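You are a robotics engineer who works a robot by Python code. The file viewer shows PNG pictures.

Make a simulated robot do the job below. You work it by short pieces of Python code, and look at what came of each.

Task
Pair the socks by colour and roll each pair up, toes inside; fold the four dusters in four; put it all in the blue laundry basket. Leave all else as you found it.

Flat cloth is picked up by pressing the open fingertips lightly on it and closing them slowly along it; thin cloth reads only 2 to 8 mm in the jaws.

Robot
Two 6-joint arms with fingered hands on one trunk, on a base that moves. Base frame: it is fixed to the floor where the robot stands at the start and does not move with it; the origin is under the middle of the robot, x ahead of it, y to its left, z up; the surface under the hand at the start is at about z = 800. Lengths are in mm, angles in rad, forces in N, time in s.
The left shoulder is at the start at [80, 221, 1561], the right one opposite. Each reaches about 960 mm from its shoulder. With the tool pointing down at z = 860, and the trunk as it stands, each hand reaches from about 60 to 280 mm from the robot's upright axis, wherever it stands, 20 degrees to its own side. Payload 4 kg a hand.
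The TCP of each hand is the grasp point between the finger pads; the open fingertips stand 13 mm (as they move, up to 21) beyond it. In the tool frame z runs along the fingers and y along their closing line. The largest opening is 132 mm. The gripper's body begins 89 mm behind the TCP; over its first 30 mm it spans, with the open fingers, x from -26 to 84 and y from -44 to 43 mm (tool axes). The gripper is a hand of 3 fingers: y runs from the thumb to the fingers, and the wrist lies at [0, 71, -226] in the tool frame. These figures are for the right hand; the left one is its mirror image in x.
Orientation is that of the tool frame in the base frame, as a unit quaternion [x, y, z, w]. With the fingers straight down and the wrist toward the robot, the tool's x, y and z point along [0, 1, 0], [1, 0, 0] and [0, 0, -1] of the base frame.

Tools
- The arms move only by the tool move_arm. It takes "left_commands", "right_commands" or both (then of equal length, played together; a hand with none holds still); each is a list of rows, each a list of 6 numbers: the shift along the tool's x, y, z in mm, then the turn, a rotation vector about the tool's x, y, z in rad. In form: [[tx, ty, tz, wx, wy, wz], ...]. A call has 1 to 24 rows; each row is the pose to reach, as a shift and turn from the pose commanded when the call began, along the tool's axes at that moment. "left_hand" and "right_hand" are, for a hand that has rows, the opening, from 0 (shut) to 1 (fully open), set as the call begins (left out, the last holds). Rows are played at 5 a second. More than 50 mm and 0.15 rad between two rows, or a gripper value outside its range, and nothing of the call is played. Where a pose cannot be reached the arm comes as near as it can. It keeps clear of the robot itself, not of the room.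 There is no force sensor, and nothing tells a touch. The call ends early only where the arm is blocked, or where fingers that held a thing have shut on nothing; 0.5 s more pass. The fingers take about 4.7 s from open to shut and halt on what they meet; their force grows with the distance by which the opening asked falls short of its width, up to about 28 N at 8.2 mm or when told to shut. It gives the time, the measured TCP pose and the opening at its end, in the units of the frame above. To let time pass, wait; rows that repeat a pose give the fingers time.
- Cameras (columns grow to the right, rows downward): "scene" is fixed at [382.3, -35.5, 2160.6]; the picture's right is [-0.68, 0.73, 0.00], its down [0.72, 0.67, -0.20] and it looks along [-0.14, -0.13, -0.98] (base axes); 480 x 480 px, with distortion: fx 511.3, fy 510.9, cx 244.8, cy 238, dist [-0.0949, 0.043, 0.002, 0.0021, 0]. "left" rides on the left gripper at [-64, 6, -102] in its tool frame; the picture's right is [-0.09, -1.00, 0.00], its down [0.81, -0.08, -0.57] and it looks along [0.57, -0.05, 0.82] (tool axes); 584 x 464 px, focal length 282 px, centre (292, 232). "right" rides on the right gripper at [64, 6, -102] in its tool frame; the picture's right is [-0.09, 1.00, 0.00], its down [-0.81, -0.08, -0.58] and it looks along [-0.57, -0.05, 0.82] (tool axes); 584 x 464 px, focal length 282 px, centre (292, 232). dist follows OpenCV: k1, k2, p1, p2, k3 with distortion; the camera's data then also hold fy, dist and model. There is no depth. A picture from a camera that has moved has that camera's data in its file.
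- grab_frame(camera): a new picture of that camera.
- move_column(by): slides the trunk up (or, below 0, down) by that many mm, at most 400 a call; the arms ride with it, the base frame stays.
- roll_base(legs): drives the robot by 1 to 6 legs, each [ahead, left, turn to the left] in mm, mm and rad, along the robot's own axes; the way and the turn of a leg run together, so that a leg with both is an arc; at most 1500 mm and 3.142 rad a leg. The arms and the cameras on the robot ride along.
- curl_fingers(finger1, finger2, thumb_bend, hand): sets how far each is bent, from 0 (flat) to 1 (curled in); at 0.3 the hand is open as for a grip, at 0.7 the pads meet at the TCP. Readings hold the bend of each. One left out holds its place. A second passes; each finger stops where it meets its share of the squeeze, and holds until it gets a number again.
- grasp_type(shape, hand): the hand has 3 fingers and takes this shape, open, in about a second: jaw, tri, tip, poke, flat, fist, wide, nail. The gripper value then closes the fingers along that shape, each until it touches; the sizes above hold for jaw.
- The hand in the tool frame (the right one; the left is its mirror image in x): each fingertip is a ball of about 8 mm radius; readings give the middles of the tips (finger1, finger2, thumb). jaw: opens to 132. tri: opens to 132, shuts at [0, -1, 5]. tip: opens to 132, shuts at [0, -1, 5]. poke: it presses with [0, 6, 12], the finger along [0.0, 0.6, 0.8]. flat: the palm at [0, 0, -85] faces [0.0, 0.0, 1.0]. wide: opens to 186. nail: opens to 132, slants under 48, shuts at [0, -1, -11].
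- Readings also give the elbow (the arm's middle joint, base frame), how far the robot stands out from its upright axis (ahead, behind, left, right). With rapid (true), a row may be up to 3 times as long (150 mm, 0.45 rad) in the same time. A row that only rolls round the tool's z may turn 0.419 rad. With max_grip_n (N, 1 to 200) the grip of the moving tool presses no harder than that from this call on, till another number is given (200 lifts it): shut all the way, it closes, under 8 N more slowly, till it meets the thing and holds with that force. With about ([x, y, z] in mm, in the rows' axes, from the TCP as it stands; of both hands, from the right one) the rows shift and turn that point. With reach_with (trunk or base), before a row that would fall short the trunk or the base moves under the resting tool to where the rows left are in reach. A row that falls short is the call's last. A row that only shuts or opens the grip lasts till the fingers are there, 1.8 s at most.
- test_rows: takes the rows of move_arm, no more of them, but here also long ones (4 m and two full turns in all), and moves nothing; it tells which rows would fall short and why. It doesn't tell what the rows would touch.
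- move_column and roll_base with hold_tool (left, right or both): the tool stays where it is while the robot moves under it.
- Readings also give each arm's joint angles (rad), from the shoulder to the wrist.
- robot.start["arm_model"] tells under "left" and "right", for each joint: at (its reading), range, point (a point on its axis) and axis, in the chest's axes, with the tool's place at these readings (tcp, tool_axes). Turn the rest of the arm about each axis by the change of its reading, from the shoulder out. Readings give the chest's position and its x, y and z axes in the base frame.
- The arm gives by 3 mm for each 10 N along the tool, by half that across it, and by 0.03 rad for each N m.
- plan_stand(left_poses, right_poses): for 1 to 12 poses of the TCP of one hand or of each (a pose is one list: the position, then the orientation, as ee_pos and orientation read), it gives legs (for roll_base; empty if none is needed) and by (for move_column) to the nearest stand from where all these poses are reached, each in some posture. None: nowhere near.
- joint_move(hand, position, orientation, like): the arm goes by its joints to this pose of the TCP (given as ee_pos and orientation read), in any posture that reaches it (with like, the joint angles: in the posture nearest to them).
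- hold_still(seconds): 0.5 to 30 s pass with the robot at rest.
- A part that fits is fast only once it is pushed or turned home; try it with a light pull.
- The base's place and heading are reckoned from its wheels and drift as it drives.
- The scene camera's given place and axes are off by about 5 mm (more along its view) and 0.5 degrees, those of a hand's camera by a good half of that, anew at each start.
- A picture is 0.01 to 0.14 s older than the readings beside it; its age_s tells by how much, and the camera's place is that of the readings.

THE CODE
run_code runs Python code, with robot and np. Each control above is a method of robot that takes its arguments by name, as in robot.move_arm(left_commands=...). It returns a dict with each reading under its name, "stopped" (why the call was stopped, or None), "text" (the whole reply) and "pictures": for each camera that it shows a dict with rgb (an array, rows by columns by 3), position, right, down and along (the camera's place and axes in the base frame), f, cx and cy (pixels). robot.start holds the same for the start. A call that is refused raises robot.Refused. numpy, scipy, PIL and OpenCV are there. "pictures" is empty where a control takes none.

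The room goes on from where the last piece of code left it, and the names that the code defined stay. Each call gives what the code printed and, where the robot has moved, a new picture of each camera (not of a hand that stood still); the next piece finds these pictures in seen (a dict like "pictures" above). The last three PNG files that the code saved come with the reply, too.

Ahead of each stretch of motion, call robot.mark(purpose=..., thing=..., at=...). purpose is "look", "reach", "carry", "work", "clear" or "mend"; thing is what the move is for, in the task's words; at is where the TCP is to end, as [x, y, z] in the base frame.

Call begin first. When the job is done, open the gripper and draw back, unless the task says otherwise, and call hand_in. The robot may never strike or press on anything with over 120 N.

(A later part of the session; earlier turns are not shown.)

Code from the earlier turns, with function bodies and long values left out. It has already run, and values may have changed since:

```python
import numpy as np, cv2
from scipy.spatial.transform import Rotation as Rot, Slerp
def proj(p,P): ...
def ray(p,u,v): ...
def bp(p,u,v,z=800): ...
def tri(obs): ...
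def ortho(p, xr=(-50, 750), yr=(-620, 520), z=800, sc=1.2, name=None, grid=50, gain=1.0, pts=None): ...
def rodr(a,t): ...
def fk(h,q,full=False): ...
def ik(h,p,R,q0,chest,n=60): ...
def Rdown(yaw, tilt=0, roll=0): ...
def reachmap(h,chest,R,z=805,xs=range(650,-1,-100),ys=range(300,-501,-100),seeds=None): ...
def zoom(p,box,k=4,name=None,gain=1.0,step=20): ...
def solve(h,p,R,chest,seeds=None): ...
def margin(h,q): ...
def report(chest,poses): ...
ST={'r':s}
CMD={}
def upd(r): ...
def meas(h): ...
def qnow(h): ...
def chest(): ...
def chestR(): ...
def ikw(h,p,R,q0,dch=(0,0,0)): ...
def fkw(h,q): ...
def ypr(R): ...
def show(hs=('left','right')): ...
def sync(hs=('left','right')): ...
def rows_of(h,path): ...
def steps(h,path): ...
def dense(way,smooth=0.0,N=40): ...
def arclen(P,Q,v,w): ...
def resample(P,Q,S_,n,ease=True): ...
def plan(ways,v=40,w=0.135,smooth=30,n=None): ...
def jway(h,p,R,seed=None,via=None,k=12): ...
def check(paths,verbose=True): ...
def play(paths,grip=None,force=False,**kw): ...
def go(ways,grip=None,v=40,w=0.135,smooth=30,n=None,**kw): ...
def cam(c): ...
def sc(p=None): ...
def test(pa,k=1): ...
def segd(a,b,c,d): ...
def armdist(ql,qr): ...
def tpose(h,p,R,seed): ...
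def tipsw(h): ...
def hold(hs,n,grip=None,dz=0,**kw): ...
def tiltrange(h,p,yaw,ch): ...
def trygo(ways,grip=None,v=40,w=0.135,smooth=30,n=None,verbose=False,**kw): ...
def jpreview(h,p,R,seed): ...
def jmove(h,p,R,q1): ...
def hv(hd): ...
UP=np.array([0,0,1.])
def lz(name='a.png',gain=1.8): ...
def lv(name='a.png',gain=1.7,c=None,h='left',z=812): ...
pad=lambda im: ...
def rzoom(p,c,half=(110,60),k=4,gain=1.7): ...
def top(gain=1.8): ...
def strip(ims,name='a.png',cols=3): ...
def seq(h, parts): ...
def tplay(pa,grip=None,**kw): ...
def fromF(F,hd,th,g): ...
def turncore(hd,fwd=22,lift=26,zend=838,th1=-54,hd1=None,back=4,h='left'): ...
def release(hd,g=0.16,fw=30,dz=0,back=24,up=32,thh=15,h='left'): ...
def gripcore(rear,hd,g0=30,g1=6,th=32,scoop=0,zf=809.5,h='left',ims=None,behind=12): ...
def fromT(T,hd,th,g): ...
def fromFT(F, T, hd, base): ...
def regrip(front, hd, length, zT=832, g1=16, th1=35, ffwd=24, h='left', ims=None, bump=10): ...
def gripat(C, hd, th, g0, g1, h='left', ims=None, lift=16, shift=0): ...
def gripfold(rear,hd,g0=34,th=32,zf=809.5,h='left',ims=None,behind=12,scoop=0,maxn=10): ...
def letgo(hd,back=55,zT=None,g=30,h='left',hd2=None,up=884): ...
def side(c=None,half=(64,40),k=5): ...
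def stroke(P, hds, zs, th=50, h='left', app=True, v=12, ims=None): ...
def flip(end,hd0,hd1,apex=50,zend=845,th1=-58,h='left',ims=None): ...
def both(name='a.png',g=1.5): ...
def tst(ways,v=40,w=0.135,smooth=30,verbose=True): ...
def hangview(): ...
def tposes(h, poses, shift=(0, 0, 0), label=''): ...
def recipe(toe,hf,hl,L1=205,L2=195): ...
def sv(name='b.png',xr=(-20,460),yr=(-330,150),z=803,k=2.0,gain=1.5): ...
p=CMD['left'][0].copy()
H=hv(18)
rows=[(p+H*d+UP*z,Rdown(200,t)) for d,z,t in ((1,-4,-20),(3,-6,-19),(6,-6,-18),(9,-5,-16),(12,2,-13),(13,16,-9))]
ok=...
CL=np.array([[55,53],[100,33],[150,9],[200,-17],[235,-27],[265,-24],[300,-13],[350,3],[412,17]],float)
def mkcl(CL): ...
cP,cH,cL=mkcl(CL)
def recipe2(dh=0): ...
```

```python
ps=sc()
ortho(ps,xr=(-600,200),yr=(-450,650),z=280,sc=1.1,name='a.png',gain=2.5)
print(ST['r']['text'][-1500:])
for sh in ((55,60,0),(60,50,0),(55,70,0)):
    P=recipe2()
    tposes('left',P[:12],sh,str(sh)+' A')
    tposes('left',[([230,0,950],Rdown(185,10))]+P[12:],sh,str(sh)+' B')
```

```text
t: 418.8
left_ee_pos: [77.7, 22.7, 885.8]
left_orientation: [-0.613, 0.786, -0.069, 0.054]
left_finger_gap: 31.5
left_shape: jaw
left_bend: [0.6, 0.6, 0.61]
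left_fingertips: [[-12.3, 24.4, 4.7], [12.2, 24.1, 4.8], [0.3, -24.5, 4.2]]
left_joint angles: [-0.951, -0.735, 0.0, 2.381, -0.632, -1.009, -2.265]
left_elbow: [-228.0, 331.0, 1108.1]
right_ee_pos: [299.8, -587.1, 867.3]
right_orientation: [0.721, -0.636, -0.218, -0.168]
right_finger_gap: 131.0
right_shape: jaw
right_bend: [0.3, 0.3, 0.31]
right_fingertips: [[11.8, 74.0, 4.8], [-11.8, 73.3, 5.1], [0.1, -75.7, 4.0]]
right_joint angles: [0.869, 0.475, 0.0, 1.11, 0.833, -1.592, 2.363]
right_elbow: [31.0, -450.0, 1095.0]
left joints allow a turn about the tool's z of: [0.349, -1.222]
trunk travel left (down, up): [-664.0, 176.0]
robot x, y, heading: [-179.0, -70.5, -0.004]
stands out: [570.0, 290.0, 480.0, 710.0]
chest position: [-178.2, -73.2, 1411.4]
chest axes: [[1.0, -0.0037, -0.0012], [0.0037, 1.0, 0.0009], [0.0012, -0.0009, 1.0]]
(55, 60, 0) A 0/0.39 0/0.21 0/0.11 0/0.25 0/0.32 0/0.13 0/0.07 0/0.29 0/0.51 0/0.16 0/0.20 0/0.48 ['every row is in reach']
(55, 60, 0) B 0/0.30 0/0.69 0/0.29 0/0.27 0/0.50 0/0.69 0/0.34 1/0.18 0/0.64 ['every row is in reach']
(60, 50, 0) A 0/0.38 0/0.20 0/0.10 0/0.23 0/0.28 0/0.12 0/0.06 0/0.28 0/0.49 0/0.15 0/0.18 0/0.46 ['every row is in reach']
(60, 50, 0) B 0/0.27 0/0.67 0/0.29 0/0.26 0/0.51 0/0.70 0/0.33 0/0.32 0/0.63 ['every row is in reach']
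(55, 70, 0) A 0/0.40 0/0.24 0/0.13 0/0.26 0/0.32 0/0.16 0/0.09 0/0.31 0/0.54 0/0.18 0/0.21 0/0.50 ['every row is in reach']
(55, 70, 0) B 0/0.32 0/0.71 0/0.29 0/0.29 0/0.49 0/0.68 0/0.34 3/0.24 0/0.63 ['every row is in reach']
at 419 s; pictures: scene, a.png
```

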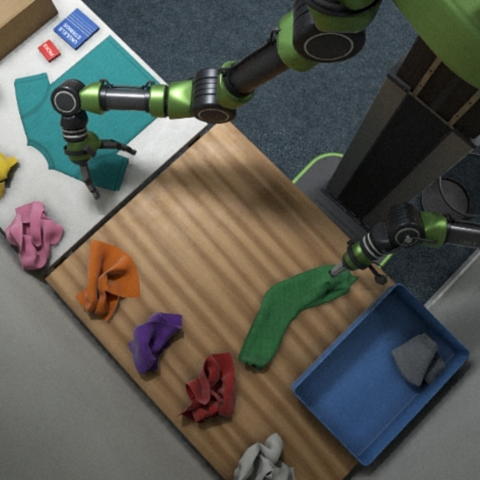

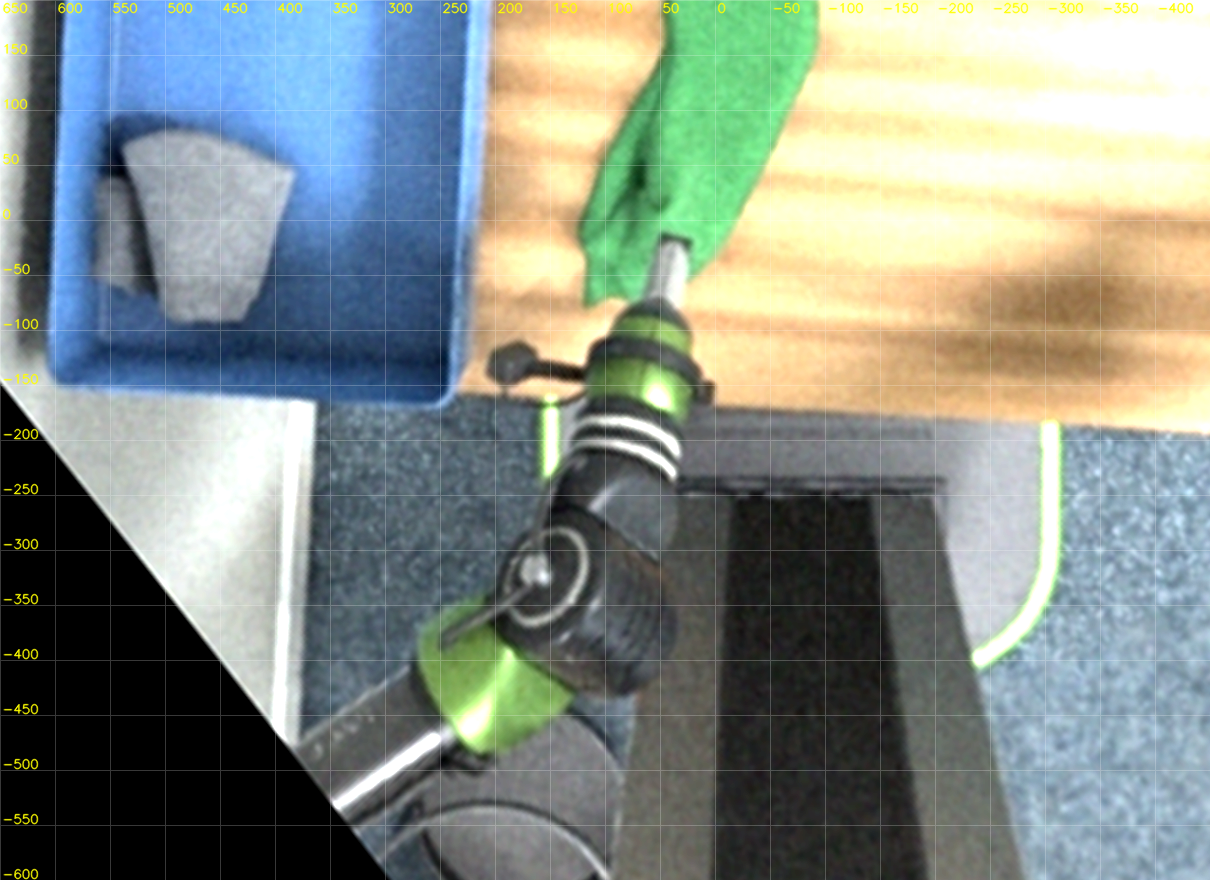

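```python
def elbows(h,poses,shift=(0,0,0)):
    sh=np.array(shift,float);q=qnow(h);prev=CMD[h];out=[]
    for (p,R) in [(np.array(p,float)-sh,R) for p,R in poses]:
        for f in np.linspace(0.2,1,5):
            Rm=prev[1]@Rot.from_rotvec(Rot.from_matrix(prev[1].T@R).as_rotvec()*f).as_matrix()
            q,e=ikw(h,prev[0]+(p-prev[0])*f,Rm,q)
        prev=(p,R);pts=fk(h,q,True)[2]@chestR().T+chest()+sh
        out.append((np.round(pts[2]).astype(int).tolist(),round(float(e)),round(float(margin(h,q)),2)))
    return out
print(np.round(fk('left',qnow('left'),True)[2]@chestR().T+chest()))
P=recipe2()
for sh in ((0,0,0),(55,60,0),(60,50,0),(55,60,60),(20,70,0),(0,90,0)):
    print(sh,elbows('left',P[:11],sh))
```

```text
[[-102.  150. 1515.]
 [-101.  150. 1412.]
 [-230.  332. 1108.]
 [-165.  240. 1078.]
 [ -31.   51. 1096.]
 [  21.   38. 1051.]]
(0, 0, 0) [([-284, 294, 1115], 0, 0.31), ([-148, 176, 1038], 21, 0.0), ([-36, 115, 1042], 30, 0.0), ([-238, 232, 1070], 11, 0.0), ([-285, 306, 1121], 0, 0.36), ([-101, 150, 1035], 31, 0.0), ([43, 73, 1072], 31, 0.0), ([-184, 198, 1047], 18, 0.0), ([-272, 257, 1093], 0, 0.48), ([-54, 124, 1039], 14, 0.0), ([90, 77, 1095], 0, 0.12)]
(55, 60, 0) [([-87, 418, 1100], 0, 0.39), ([-89, 254, 1040], 0, 0.21), ([1, 171, 1040], 0, 0.11), ([-132, 341, 1069], 0, 0.25), ([-51, 425, 1102], 0, 0.32), ([-54, 217, 1035], 0, 0.13), ([72, 120, 1065], 0, 0.07), ([-111, 286, 1048], 0, 0.29), ([-116, 389, 1087], 0, 0.51), ([-14, 183, 1037], 0, 0.16), ([108, 124, 1079], 0, 0.2)]
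(60, 50, 0) [([-78, 418, 1106], 0, 0.38), ([-92, 251, 1042], 0, 0.2), ([-2, 168, 1038], 0, 0.1), ([-135, 340, 1074], 0, 0.23), ([-36, 423, 1108], 0, 0.28), ([-57, 214, 1035], 0, 0.12), ([69, 118, 1061], 0, 0.06), ([-114, 284, 1052], 0, 0.28), ([-113, 388, 1093], 0, 0.49), ([-17, 180, 1036], 0, 0.15), ([106, 120, 1074], 0, 0.18)]
(55, 60, 60) [([-84, 403, 1150], 0, 0.49), ([-93, 257, 1101], 0, 0.22), ([5, 168, 1101], 0, 0.1), ([-133, 342, 1129], 0, 0.42), ([-51, 404, 1149], 0, 0.32), ([-58, 221, 1095], 0, 0.14), ([84, 111, 1132], 0, 0.06), ([-114, 290, 1110], 0, 0.35), ([-109, 371, 1136], 0, 0.58), ([-19, 187, 1096], 0, 0.17), ([125, 114, 1150], 0, 0.25)]
(20, 70, 0) [([-160, 397, 1088], 0, 0.42), ([-102, 239, 1036], 0, 0.16), ([-6, 162, 1047], 0, 0.07), ([-162, 317, 1057], 0, 0.3), ([-142, 413, 1093], 0, 0.48), ([-64, 205, 1035], 0, 0.09), ([69, 112, 1083], 0, 0.04), ([-129, 268, 1041], 0, 0.21), ([-171, 365, 1076], 0, 0.58), ([-23, 174, 1042], 0, 0.12), ([110, 117, 1104], 0, 0.25)]
(0, 90, 0) [([-179, 390, 1075], 0, 0.45), ([-101, 240, 1035], 0, 0.16), ([-4, 164, 1055], 0, 0.08), ([-164, 314, 1047], 0, 0.29), ([-170, 406, 1081], 0, 0.55), ([-63, 207, 1038], 0, 0.1), ([74, 111, 1104], 0, 0.05), ([-128, 267, 1037], 0, 0.21), ([-183, 362, 1064], 0, 0.63), ([-22, 177, 1049], 0, 0.13), ([119, 117, 1132], 0, 0.25)]
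at 419 s; pictures: none, as the robot has not moved
```

```python
sv_=(cP,cH,cL)
def rot2(P,c,a):
    a=np.radians(a);return (P-c)@np.array([[np.cos(a),np.sin(a)],[-np.sin(a),np.cos(a)]])+c
CL2=rot2(CL,np.array([340,0.]),25)+[-25,-10];print(CL2)
cP,cH,cL=mkcl(CL2)
P=recipe2()
for sh in ((0,0,0),(-20,0,0),(0,-40,0)):
    tposes('left',P[:12],sh,'A');tposes('left',[([230,0,950],Rdown(185,10))]+P[12:],sh,'B')
    print(elbows('left',P,sh))
cP,cH,cL=sv_
print(elbows('left',[fromF([54,51,811],-26,10,30),fromF([66,46,811],-26,10,3),([55,-20,825],Rdown(162,10)),([35,-85,825],Rdown(172,10))]))
```

```text
[[ 34.30351282 -82.41189188]
 [ 83.53972847 -81.52022585]
 [138.99795611 -82.14069965]
 [195.30142026 -84.57378902]
 [231.24837543 -78.84522773]
 [257.16975425 -63.44775652]
 [284.24172592 -38.6867317 ]
 [322.79522309  -3.05489402]
 [373.06965022  35.83574722]]
A 0/0.52 0/0.26 0/0.17 0/0.41 0/0.41 0/0.28 0/0.18 0/0.49 0/0.62 0/0.30 0/0.25 0/0.47 ['every row is in reach']
B 0/0.29 0/0.64 0/0.26 0/0.29 0/0.33 0/0.40 0/0.30 0/0.40 0/0.48 ['every row is in reach']
[([-123, 252, 1049], 0, 0.52), ([-106, 154, 1035], 0, 0.26), ([-22, 100, 1046], 0, 0.17), ([-137, 211, 1041], 0, 0.41), ([-113, 255, 1050], 0, 0.41), ([-75, 129, 1036], 0, 0.28), ([53, 70, 1077], 0, 0.18), ([-123, 175, 1036], 0, 0.49), ([-132, 244, 1048], 0, 0.62), ([-38, 107, 1042], 0, 0.3), ([71, 90, 1082], 0, 0.25), ([-87, 136, 1035], 0, 0.47), ([-111, 169, 1035], 0, 0.64), ([-11, 108, 1048], 0, 0.26), ([76, 125, 1080], 0, 0.29), ([-46, 109, 1041], 0, 0.33), ([-63, 103, 1040], 0, 0.4), ([22, 114, 1057], 0, 0.3), ([151, 136, 1132], 0, 0.4), ([-25, 112, 1044], 0, 0.48)]
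A 0/0.57 0/0.26 0/0.18 0/0.43 0/0.50 0/0.29 0/0.21 0/0.52 0/0.70 0/0.31 0/0.28 0/0.49 ['every row is in reach']
B 0/0.33 0/0.69 0/0.28 0/0.32 0/0.35 0/0.44 0/0.32 0/0.46 0/0.50 ['every row is in reach']
[([-150, 245, 1048], 0, 0.57), ([-115, 144, 1035], 0, 0.26), ([-26, 93, 1051], 0, 0.18), ([-155, 200, 1039], 0, 0.43), ([-141, 251, 1049], 0, 0.5), ([-82, 120, 1038], 0, 0.29), ([52, 63, 1088], 0, 0.21), ([-135, 165, 1035], 0, 0.52), ([-157, 235, 1046], 0, 0.7), ([-44, 100, 1046], 0, 0.31), ([72, 86, 1094], 0, 0.28), ([-96, 127, 1036], 0, 0.49), ([-127, 160, 1035], 0, 0.69), ([-14, 103, 1053], 0, 0.28), ([78, 123, 1093], 0, 0.32), ([-52, 101, 1044], 0, 0.35), ([-72, 94, 1042], 0, 0.44), ([21, 111, 1065], 0, 0.32), ([165, 135, 1167], 0, 0.46), ([-29, 106, 1049], 0, 0.5)]
A 0/0.49 0/0.27 0/0.15 0/0.33 0/0.44 0/0.28 0/0.15 0/0.42 0/0.65 0/0.29 0/0.21 0/0.51 ['every row is in reach']
B 0/0.24 0/0.71 0/0.26 0/0.26 0/0.37 0/0.46 0/0.30 0/0.39 0/0.52 ['every row is in reach']
[([-137, 247, 1062], 0, 0.49), ([-127, 131, 1036], 0, 0.27), ([-36, 76, 1042], 0, 0.15), ([-163, 197, 1050], 0, 0.33), ([-120, 252, 1063], 0, 0.44), ([-93, 104, 1035], 0, 0.28), ([41, 48, 1068], 0, 0.15), ([-147, 155, 1040], 0, 0.42), ([-151, 234, 1059], 0, 0.65), ([-53, 83, 1039], 0, 0.29), ([63, 67, 1075], 0, 0.21), ([-107, 114, 1035], 0, 0.51), ([-131, 157, 1039], 0, 0.71), ([-21, 81, 1044], 0, 0.26), ([73, 99, 1078], 0, 0.26), ([-61, 85, 1038], 0, 0.37), ([-80, 88, 1036], 0, 0.46), ([16, 87, 1054], 0, 0.3), ([150, 114, 1131], 0, 0.39), ([-37, 84, 1041], 0, 0.52)]
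[([-286, 295, 1117], 0, 0.25), ([-287, 294, 1117], 0, 0.24), ([-171, 331, 1088], 0, 0.4), ([-117, 271, 1055], 0, 0.43)]
at 419 s; pictures: scene
```

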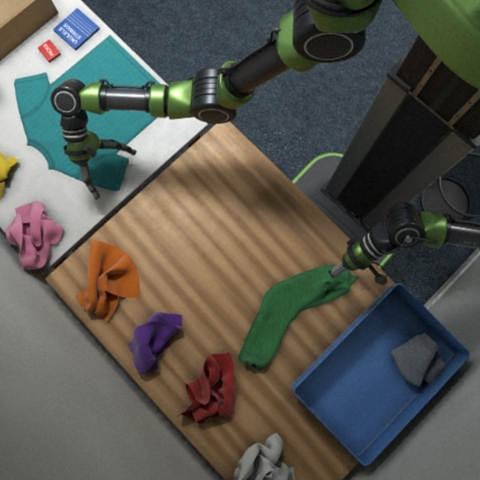

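```python
def wall_y(x): return 420-0.035*x   # left wall, on the safe side
def elbmax(h,path):
    q=qnow(h);best=(-9e9,None)
    for (p,R) in path:
        q,e=ikw(h,p,R,q);pts=fk(h,q,True)[2]@chestR().T+chest()
        m=max(pts[2][1]+78-wall_y(pts[2][0]),pts[4][1]+65-wall_y(pts[4][0]))
        if m>best[0]: best=(m,np.round(pts[2]))
    return round(-best[0]),best[1]
hd=-26;H=hv(hd);F0=np.array([54,51,811.])
p0,R0=fromF(F0,hd,10,30)
pa0=seq('left',[('way',[(p0+UP*25-4*H,R0),(p0,R0)],dict(v=20,w=0.14,smooth=10))])
print(elbmax('left',pa0))
p1,R1=fromF(F0+12*H,hd,10,3)
for W in ([(p1+[-4,-15,8],Rdown(155,6)),([52,-30,826],Rdown(160,0)),([38,-90,826],Rdown(172,0))],
          [(p1+[-4,-15,8],Rdown(154,2)),([54,-30,826],Rdown(156,-6)),([40,-90,826],Rdown(170,-6))]):
    pa=seq('left',[('rows',pa0+[(p1,R1)]),('way',W,dict(v=18,w=0.14))])
    print(elbmax('left',pa[len(pa0):]));check({'left':pa})
```

```text
(24, array([-242.,  326., 1110.]))
(41, array([-217.,  309., 1090.]))
left n 15 err 0.3@3 margin 0.21 dq 0.24 step 18 0.080 zmin 818 wrist xmax -15 ymax 90 zmin 1028 qend [-1.28, -0.38, 2.07, -0.63, -1.39, -1.98]
(56, array([-286.,  296., 1117.]))
left n 15 err 0.3@3 margin 0.21 dq 0.24 step 18 0.082 zmin 818 wrist xmax 10 ymax 90 zmin 1028 qend [-1.18, -0.35, 2.07, -0.5, -1.39, -2.12]
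at 419 s; pictures: none, as the robot has not moved
```

```python
robot.mark(purpose='reach',thing='green socks',at=p0.tolist())
ims=[]
ok=tplay({'left':pa0});ims.append(top())
if ok:
    robot.mark(purpose='work',thing='green socks',at=[40,-90,826])
    n=5
    rows=[fromF(F0+15*H*(i+1)/n,hd,10,30+(3-30)*(i+1)/n) for i in range(n)]
    ok=tplay({'left':rows},{'left':0},max_grip_n=14);ims.append(top());show(['left'])
    p1=CMD['left'][0]
    ok=ok and trygo({'left':[(p1+[-5,-12,12],Rdown(154,2)),([56,5,830],Rdown(156,-4))]},v=16,w=0.14)
    ims.append(top());ims.append(side())
strip(ims,'a.png',2);sv(yr=(-250,150),k=2.0)
```

```text
t 423.2 stopped None chest [-178.6, -73.1, 1411.4]
left [ 74.1  41.3 818.6] [154.  10.   0.] cmd [ 75.1  40.7 817.6] gap 0.0 q [-0.66, -0.78, 2.2, -0.3, -0.57, -2.74] tips [[-12.1, 5.8, 6.1], [11.6, 4.8, 6.0], [0.3, -4.5, 4.6]]
at 425 s; pictures: scene, left, a.png, b.png
```

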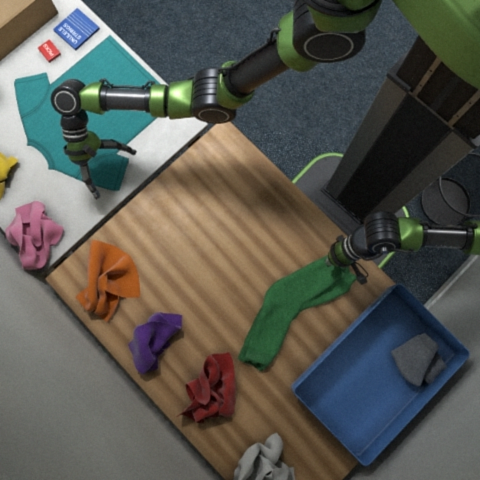

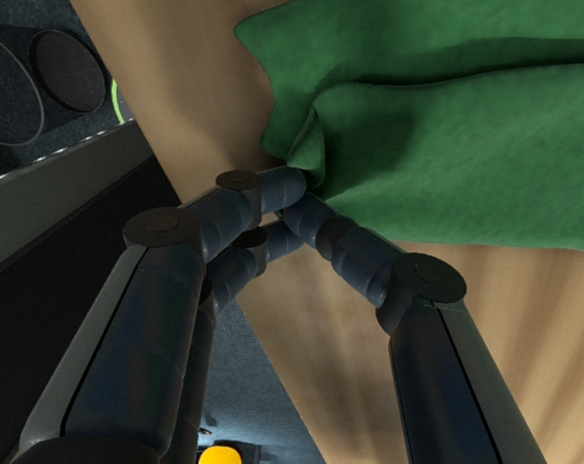

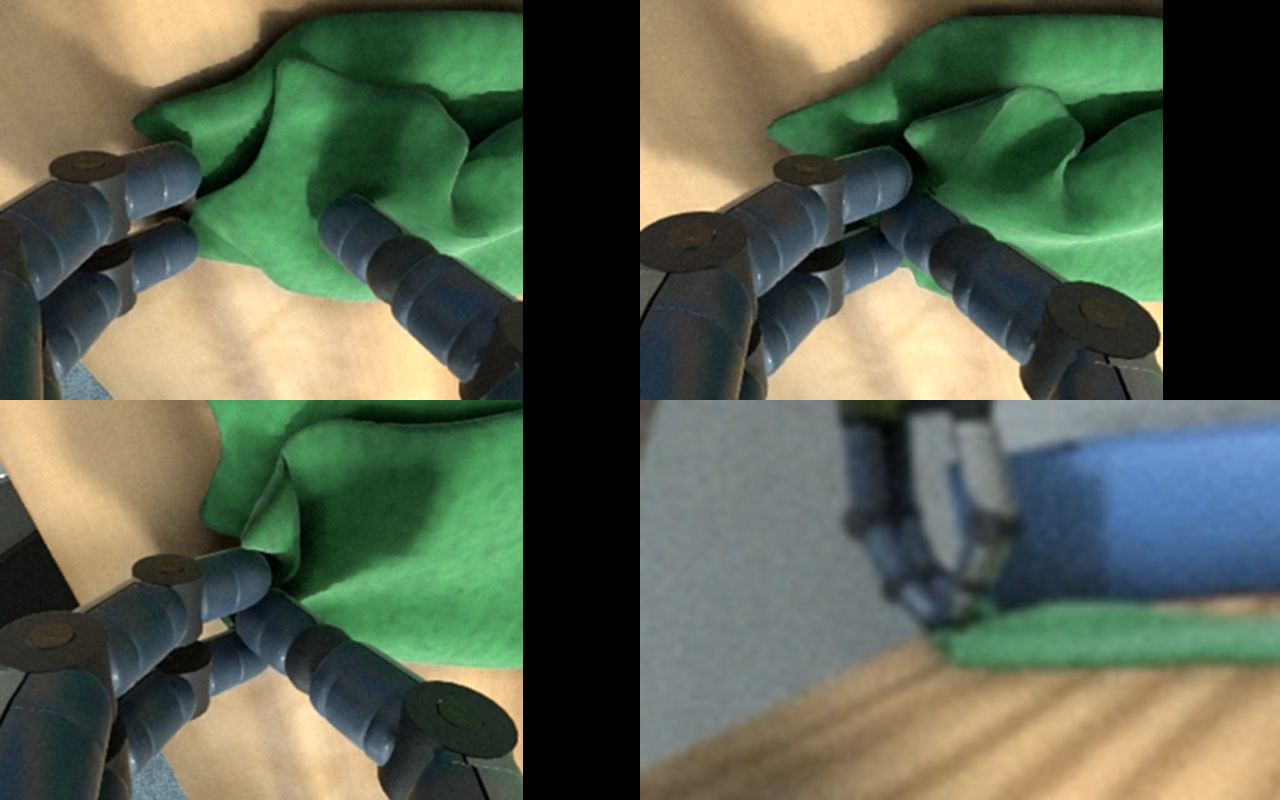

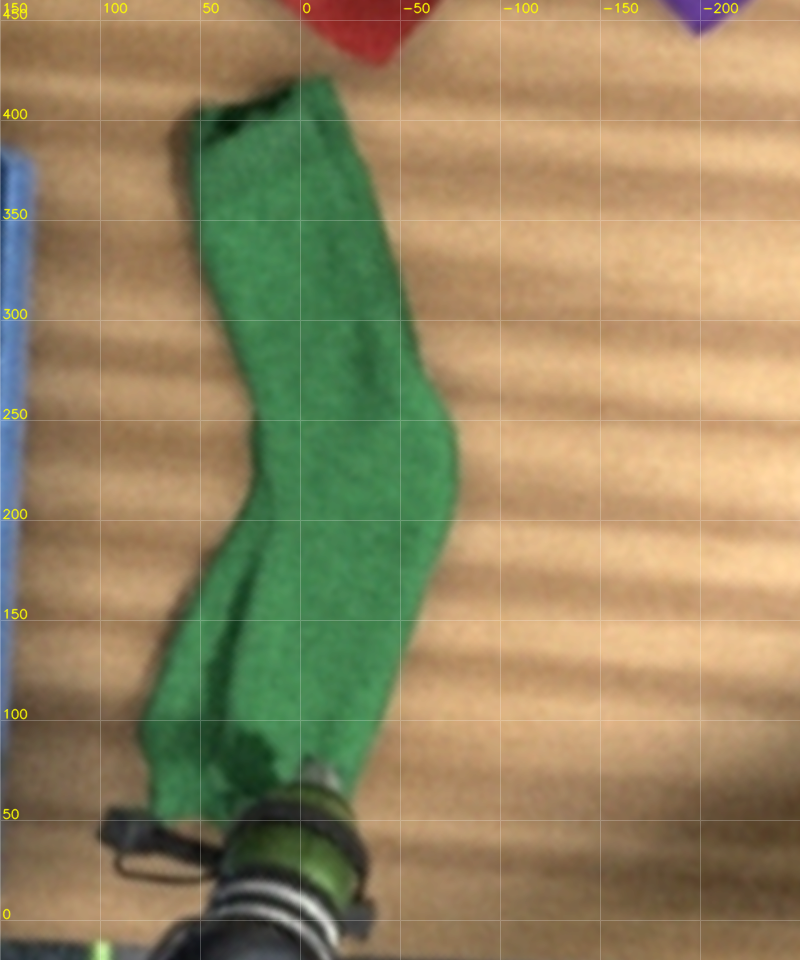

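```python
robot.mark(purpose='mend',thing='green socks',at=[72,48,816])
W=[([66,40,830],Rdown(154,-1)),([72,48,823],Rdown(154,0)),([72,48,815.5],Rdown(154,0))]
pa=plan({'left':W},14,0.14,6);print(elbmax('left',pa['left']))
ims=[]
ok=tplay(pa);show(['left']);ims.append(top())
robot.mark(purpose='work',thing='green socks',at=[58,-5,816])
pa=plan({'left':[([58,-5,815.5],Rdown(158,0))]},12,0.14,6);print(elbmax('left',pa['left']))
ok=ok and tplay(pa);show(['left']);ims.append(top())
strip(ims,'a.png',2);sv(yr=(-250,150),k=2.0)
```

```text
(64, array([-230.,  286., 1084.]))
t 426.5 stopped None chest [-179.0, -73.6, 1411.5]
left [ 72.4  47.3 817.6] [154.    0.2  -0. ] cmd [ 72.   48.  815.5] gap 0.0 q [-0.57, -0.7, 2.21, -0.1, -0.82, -2.98] tips [[-12.1, 5.8, 6.1], [11.9, 2.8, 4.4], [-0.5, -2.3, 3.5]]
(53, array([-210.,  297., 1082.]))
t 428.2 stopped None chest [-178.4, -73.0, 1411.4]
left [ 59.1  -3.9 817.4] [157.8   0.2  -0.3] cmd [ 58.   -5.  815.5] gap 0.0 q [-0.94, -0.62, 2.18, -0.43, -0.99, -2.45] tips [[-12.1, 5.8, 6.1], [11.9, 2.8, 4.4], [-0.5, -2.3, 3.5]]
at 428 s; pictures: scene, left, a.png, b.png
```

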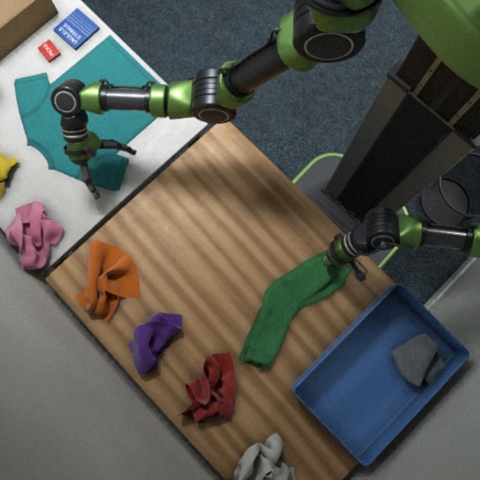

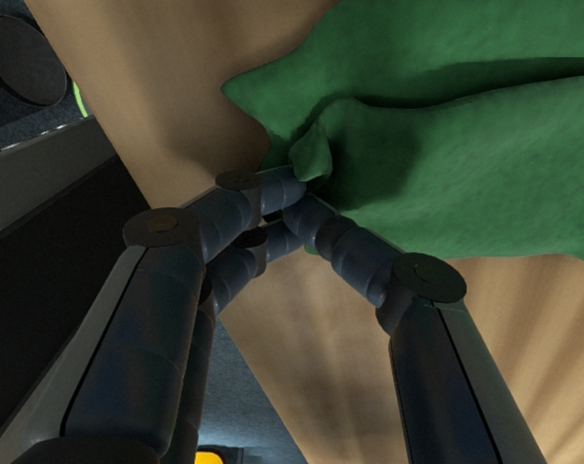

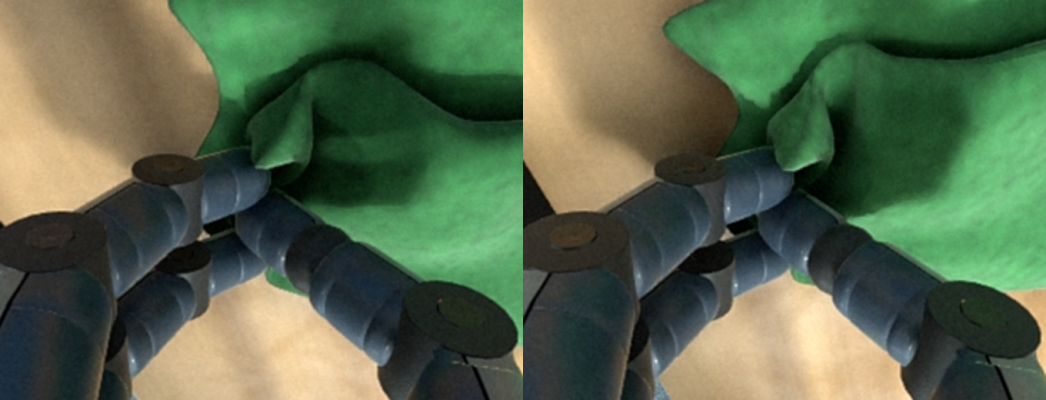

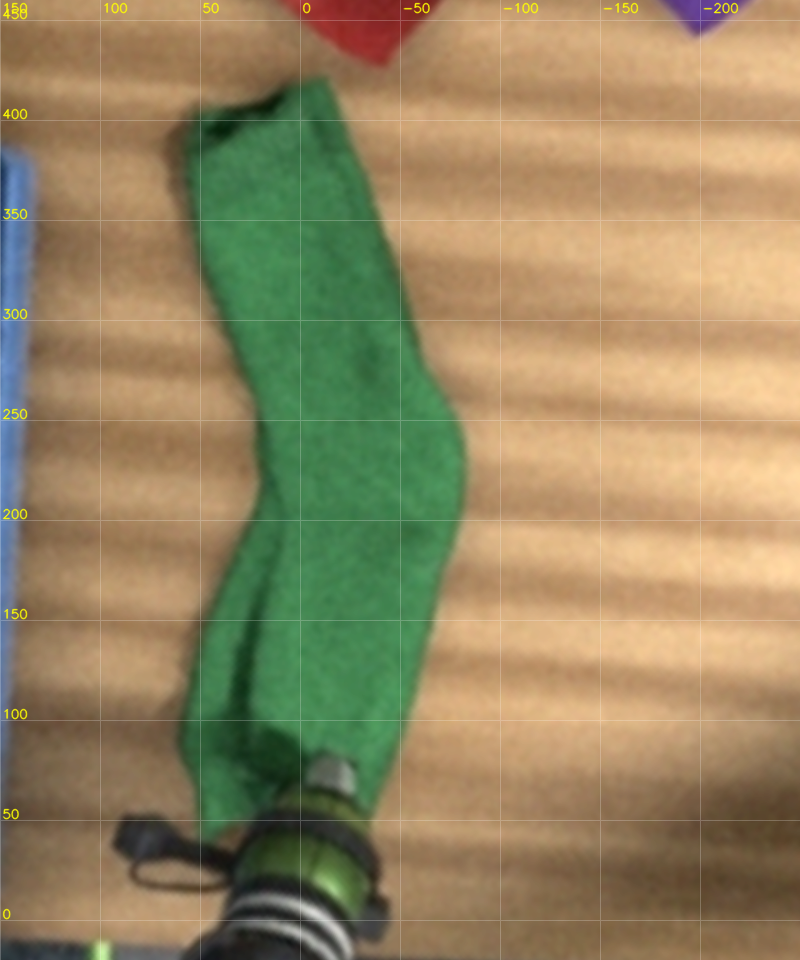

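```python
robot.mark(purpose='work',thing='green socks',at=[36,-120,816])
pa=plan({'left':[([46,-60,815.5],Rdown(167,0)),([36,-120,815.5],Rdown(178,0))]},16,0.14,16);print(elbmax('left',pa['left']))
ok=tplay(pa);show(['left'])
lv('a.png',z=808);sv(yr=(-250,150),k=2.0)
```

```text
(52, array([-198.,  297., 1078.]))
t 430.6 stopped None chest [-178.2, -73.3, 1411.4]
left [  36.5 -118.8  817.2] [ 1.777e+02  1.000e-01 -4.000e-01] cmd [  36.  -120.   815.5] gap 0.0 q [-1.33, -0.29, 1.98, -0.67, -1.49, -1.86] tips [[-12.1, 5.8, 6.1], [11.9, 2.8, 4.4], [-0.5, -2.3, 3.5]]
at 431 s; pictures: scene, left, a.png, b.png
```

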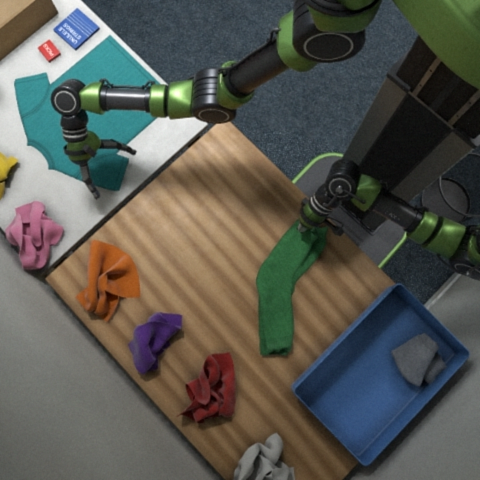

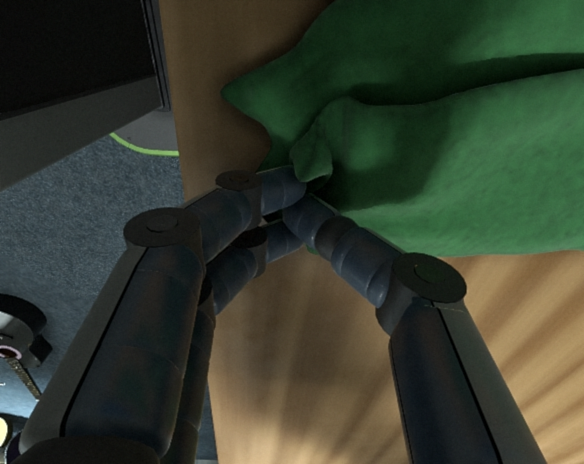

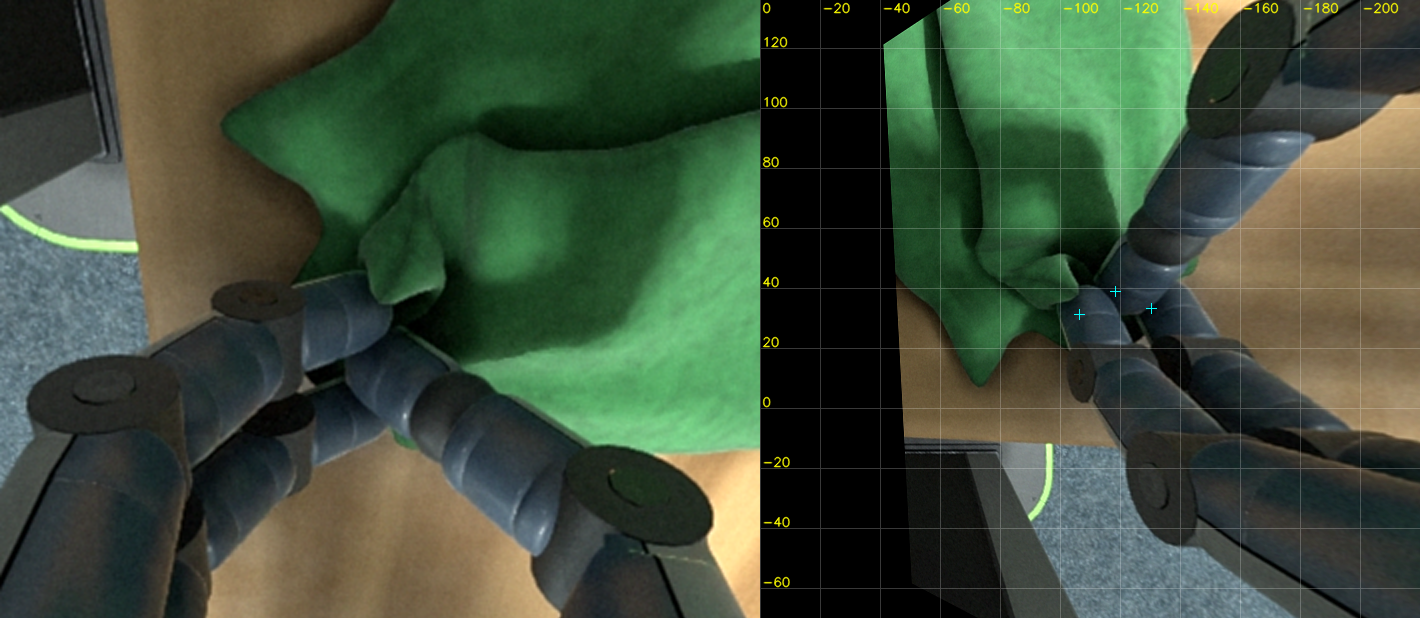

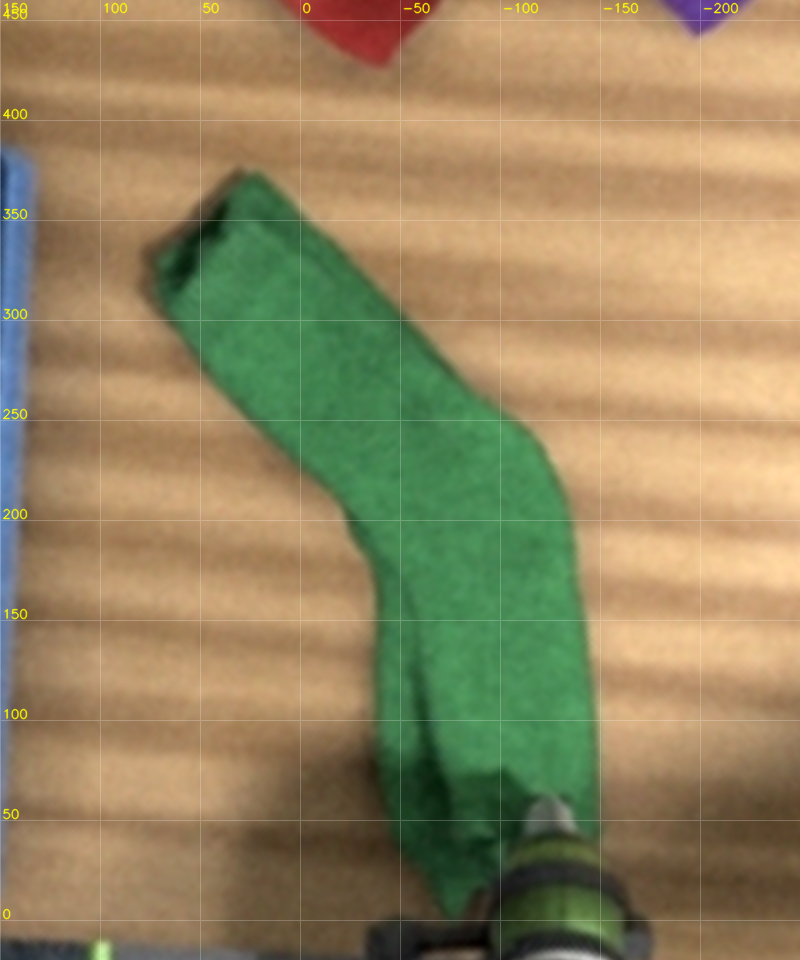

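```python
robot.mark(purpose='mend',thing='green socks',at=[34,-90,824])
W=[([40,-120,840],Rdown(178,-4)),([58,-112,876],Rdown(177,-10)),([58,-86,876],Rdown(175,-10)),([42,-86,842],Rdown(175,-2)),([35,-89,825],Rdown(176,6))]
ok=trygo({'left':W},v=18,smooth=12)
ims=[top()]
rows=[([35+d,-89,z],Rdown(176,t)) for d,z,t in ((0,825,6),(-1,825,7),(-2,826,8),(-3,828,9),(-4,833,10),(-4,842,10),(-4,856,10))]
ok=ok and tplay({'left':rows},{'left':40/132})
lv('a.png',z=808);sv(yr=(-250,150),k=2.0)
```

```text
at 436 s; pictures: scene, left, a.png, b.png
```

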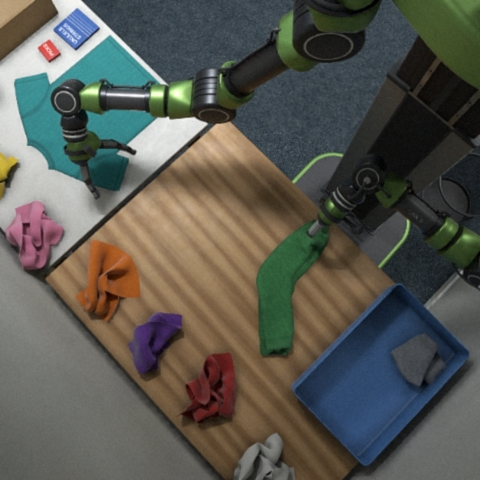

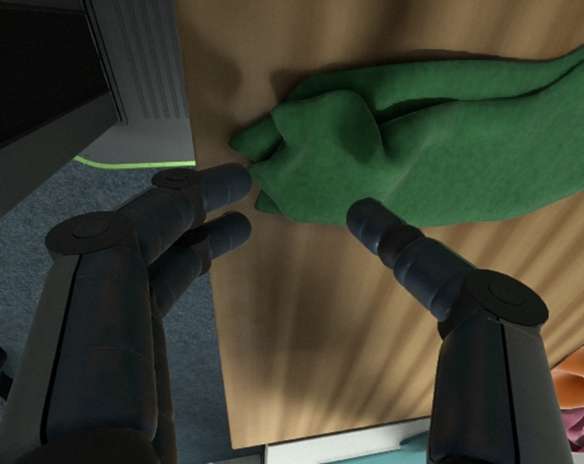

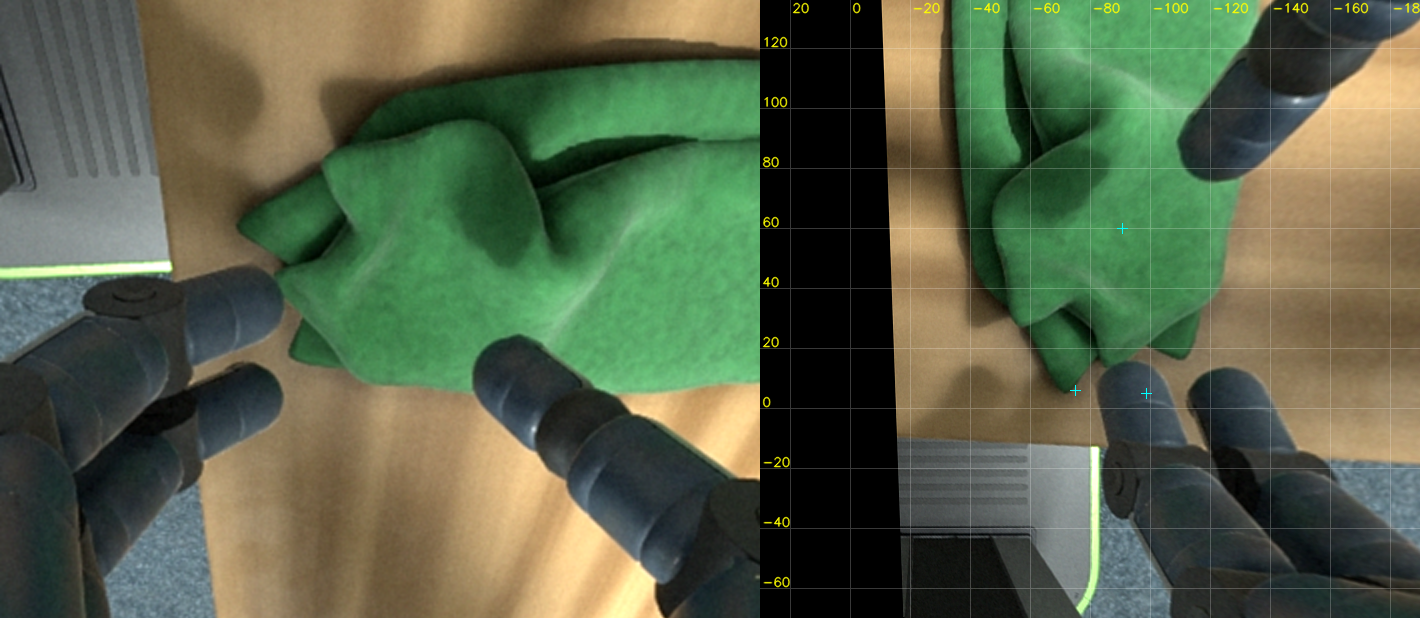

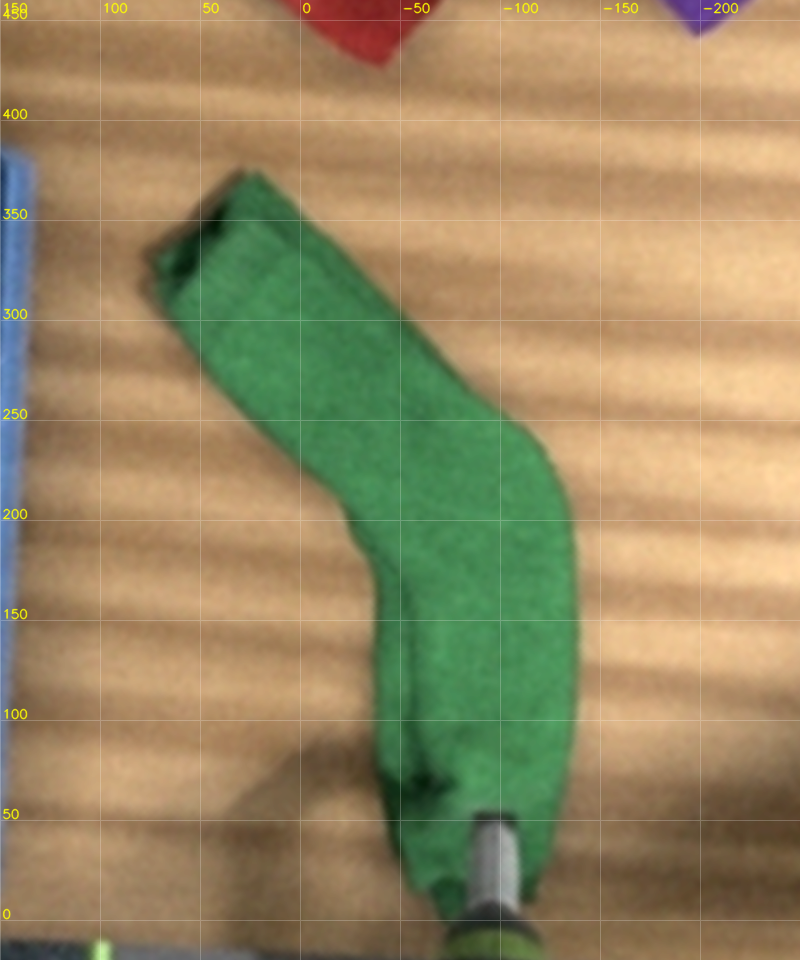

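```python
hd=0;H=hv(hd);F0=np.array([19,-90,809.8])
p0,R0=fromF(F0,hd,4,39)
robot.mark(purpose='reach',thing='green socks',at=p0.tolist())
ims=[]
ok=trygo({'left':[(p0+UP*18,R0),(p0,R0)]},v=14,smooth=8);ims.append(top());show(['left'])
if ok:
    robot.mark(purpose='work',thing='green socks',at=[70,-90,850])
    n=7
    rows=[fromF(F0+29*H*(i+1)/n,hd,4,39+(3-39)*(i+1)/n) for i in range(n)]
    ok=tplay({'left':rows},{'left':0},max_grip_n=14);ims.append(top());show(['left'])
    p1=CMD['left'][0].copy()
    ok=ok and trygo({'left':[(p1+[3,0,18],Rdown(180,-3)),(p1+[16,1,38],Rdown(180,-16))]},v=15,w=0.14,smooth=10)
    ims.append(top());ims.append(side())
strip(ims,'a.png',2);sv(yr=(-250,150),k=2.0)
```

```text
t 437.0 stopped None chest [-178.1, -73.5, 1411.5]
left [ 46.2 -90.1 817.5] [-179.9    3.9   -0.2] cmd [ 46.1 -90.  816.7] gap 40.5 q [-1.33, -0.37, 2.02, -0.74, -1.47, -1.8] tips [[-12.4, 27.8, 4.4], [11.8, 27.0, 4.4], [-0.2, -28.4, 3.7]]
t 439.0 stopped None chest [-178.2, -73.6, 1411.4]
left [ 57.2 -90.3 817.4] [-1.799e+02  4.000e+00 -1.000e-01] cmd [ 57.1 -90.  815.5] gap 0.2 q [-1.29, -0.36, 2.01, -0.74, -1.44, -1.83] tips [[-12.5, 9.8, 6.3], [12.9, 10.9, 5.6], [-0.1, -11.1, 5.4]]
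at 440 s; pictures: scene, left, a.png, b.png
```

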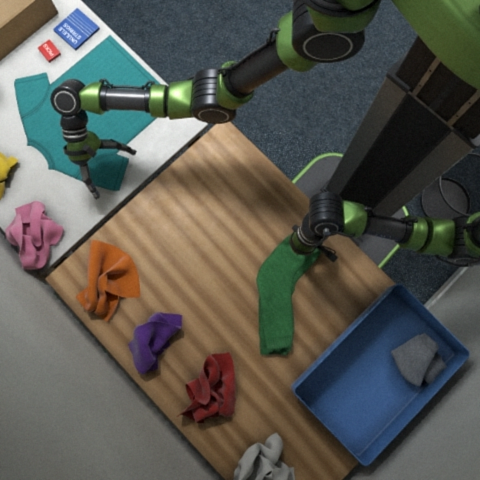

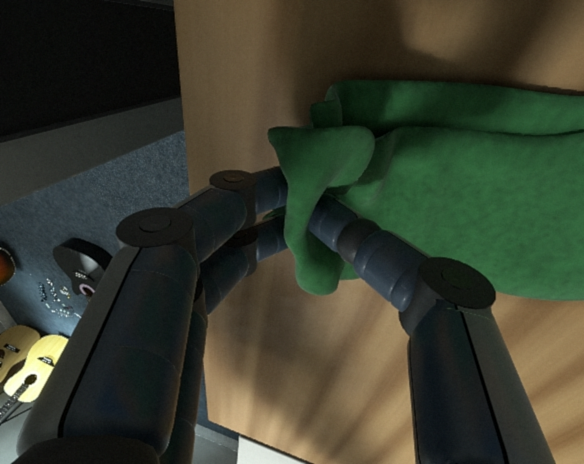

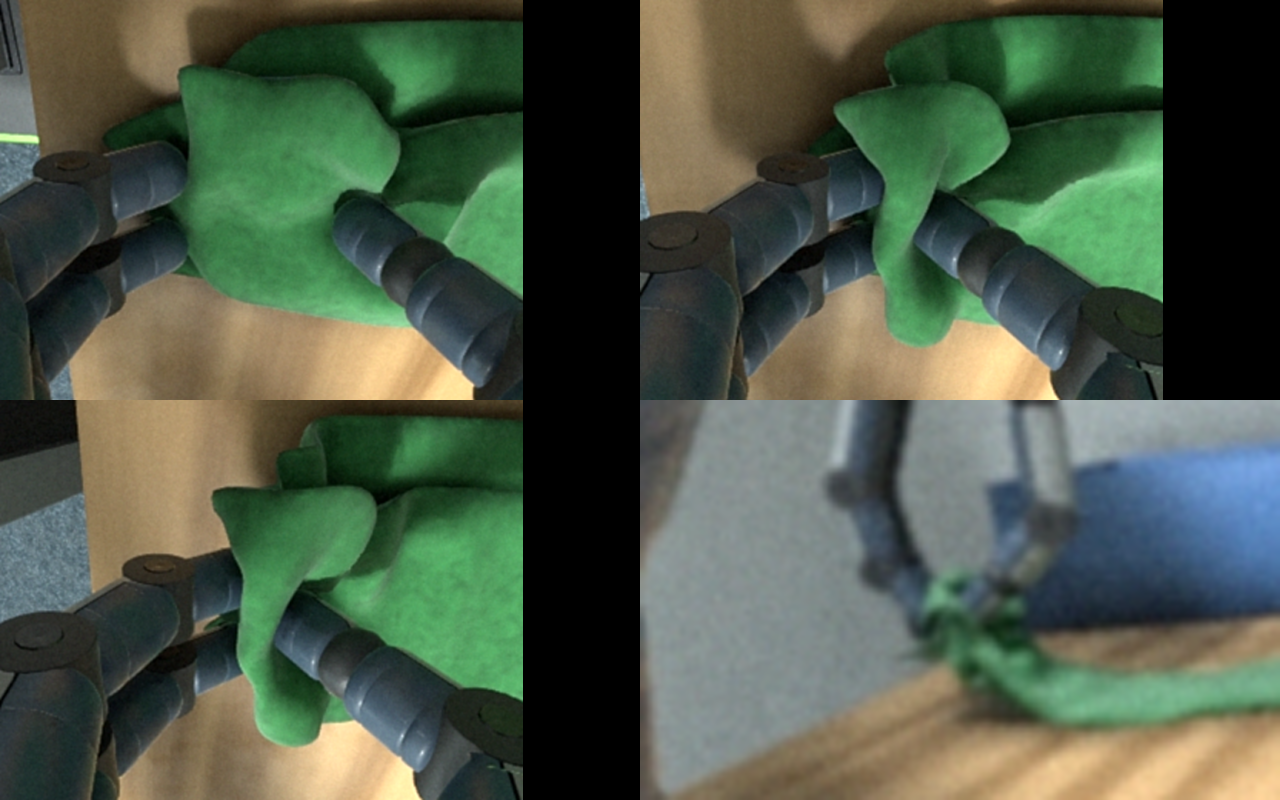

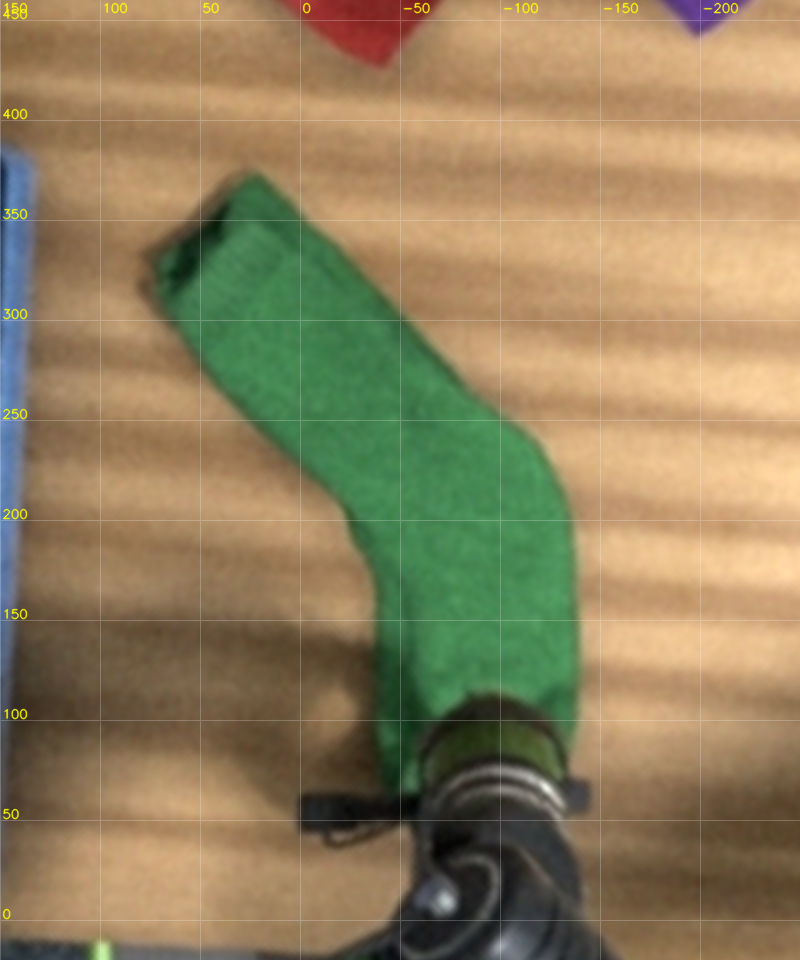

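```python
robot.mark(purpose='work',thing='green socks',at=[146,-88,838])
W=[([98,-88,861],Rdown(180,-32)),([120,-88,857],Rdown(180,-45)),([136,-88,847],Rdown(180,-52)),([146,-88,838],Rdown(180,-52))]
ims=[]
ok=trygo({'left':W},v=15,w=0.148,smooth=12)
ims+=[side(np.array([125,-88,830])),top()]
print(tipsw('left'))
robot.mark(purpose='clear',thing='green socks',at=[100,-88,884])
ok=ok and letgo(0,back=62,zT=824)
ims+=[side(np.array([125,-88,830])),top()]
strip(ims,'c.png',2);lv('a.png',z=815);sv(yr=(-250,150),k=2.0)
```

```text
[array([135.90832358, -76.4       , 840.33557864]), array([ 136.80722013, -100.6       ,  839.51583173]), array([148.99328209, -87.8       , 827.09005634])]
at 446 s; pictures: scene, left, c.png, a.png, b.png
```

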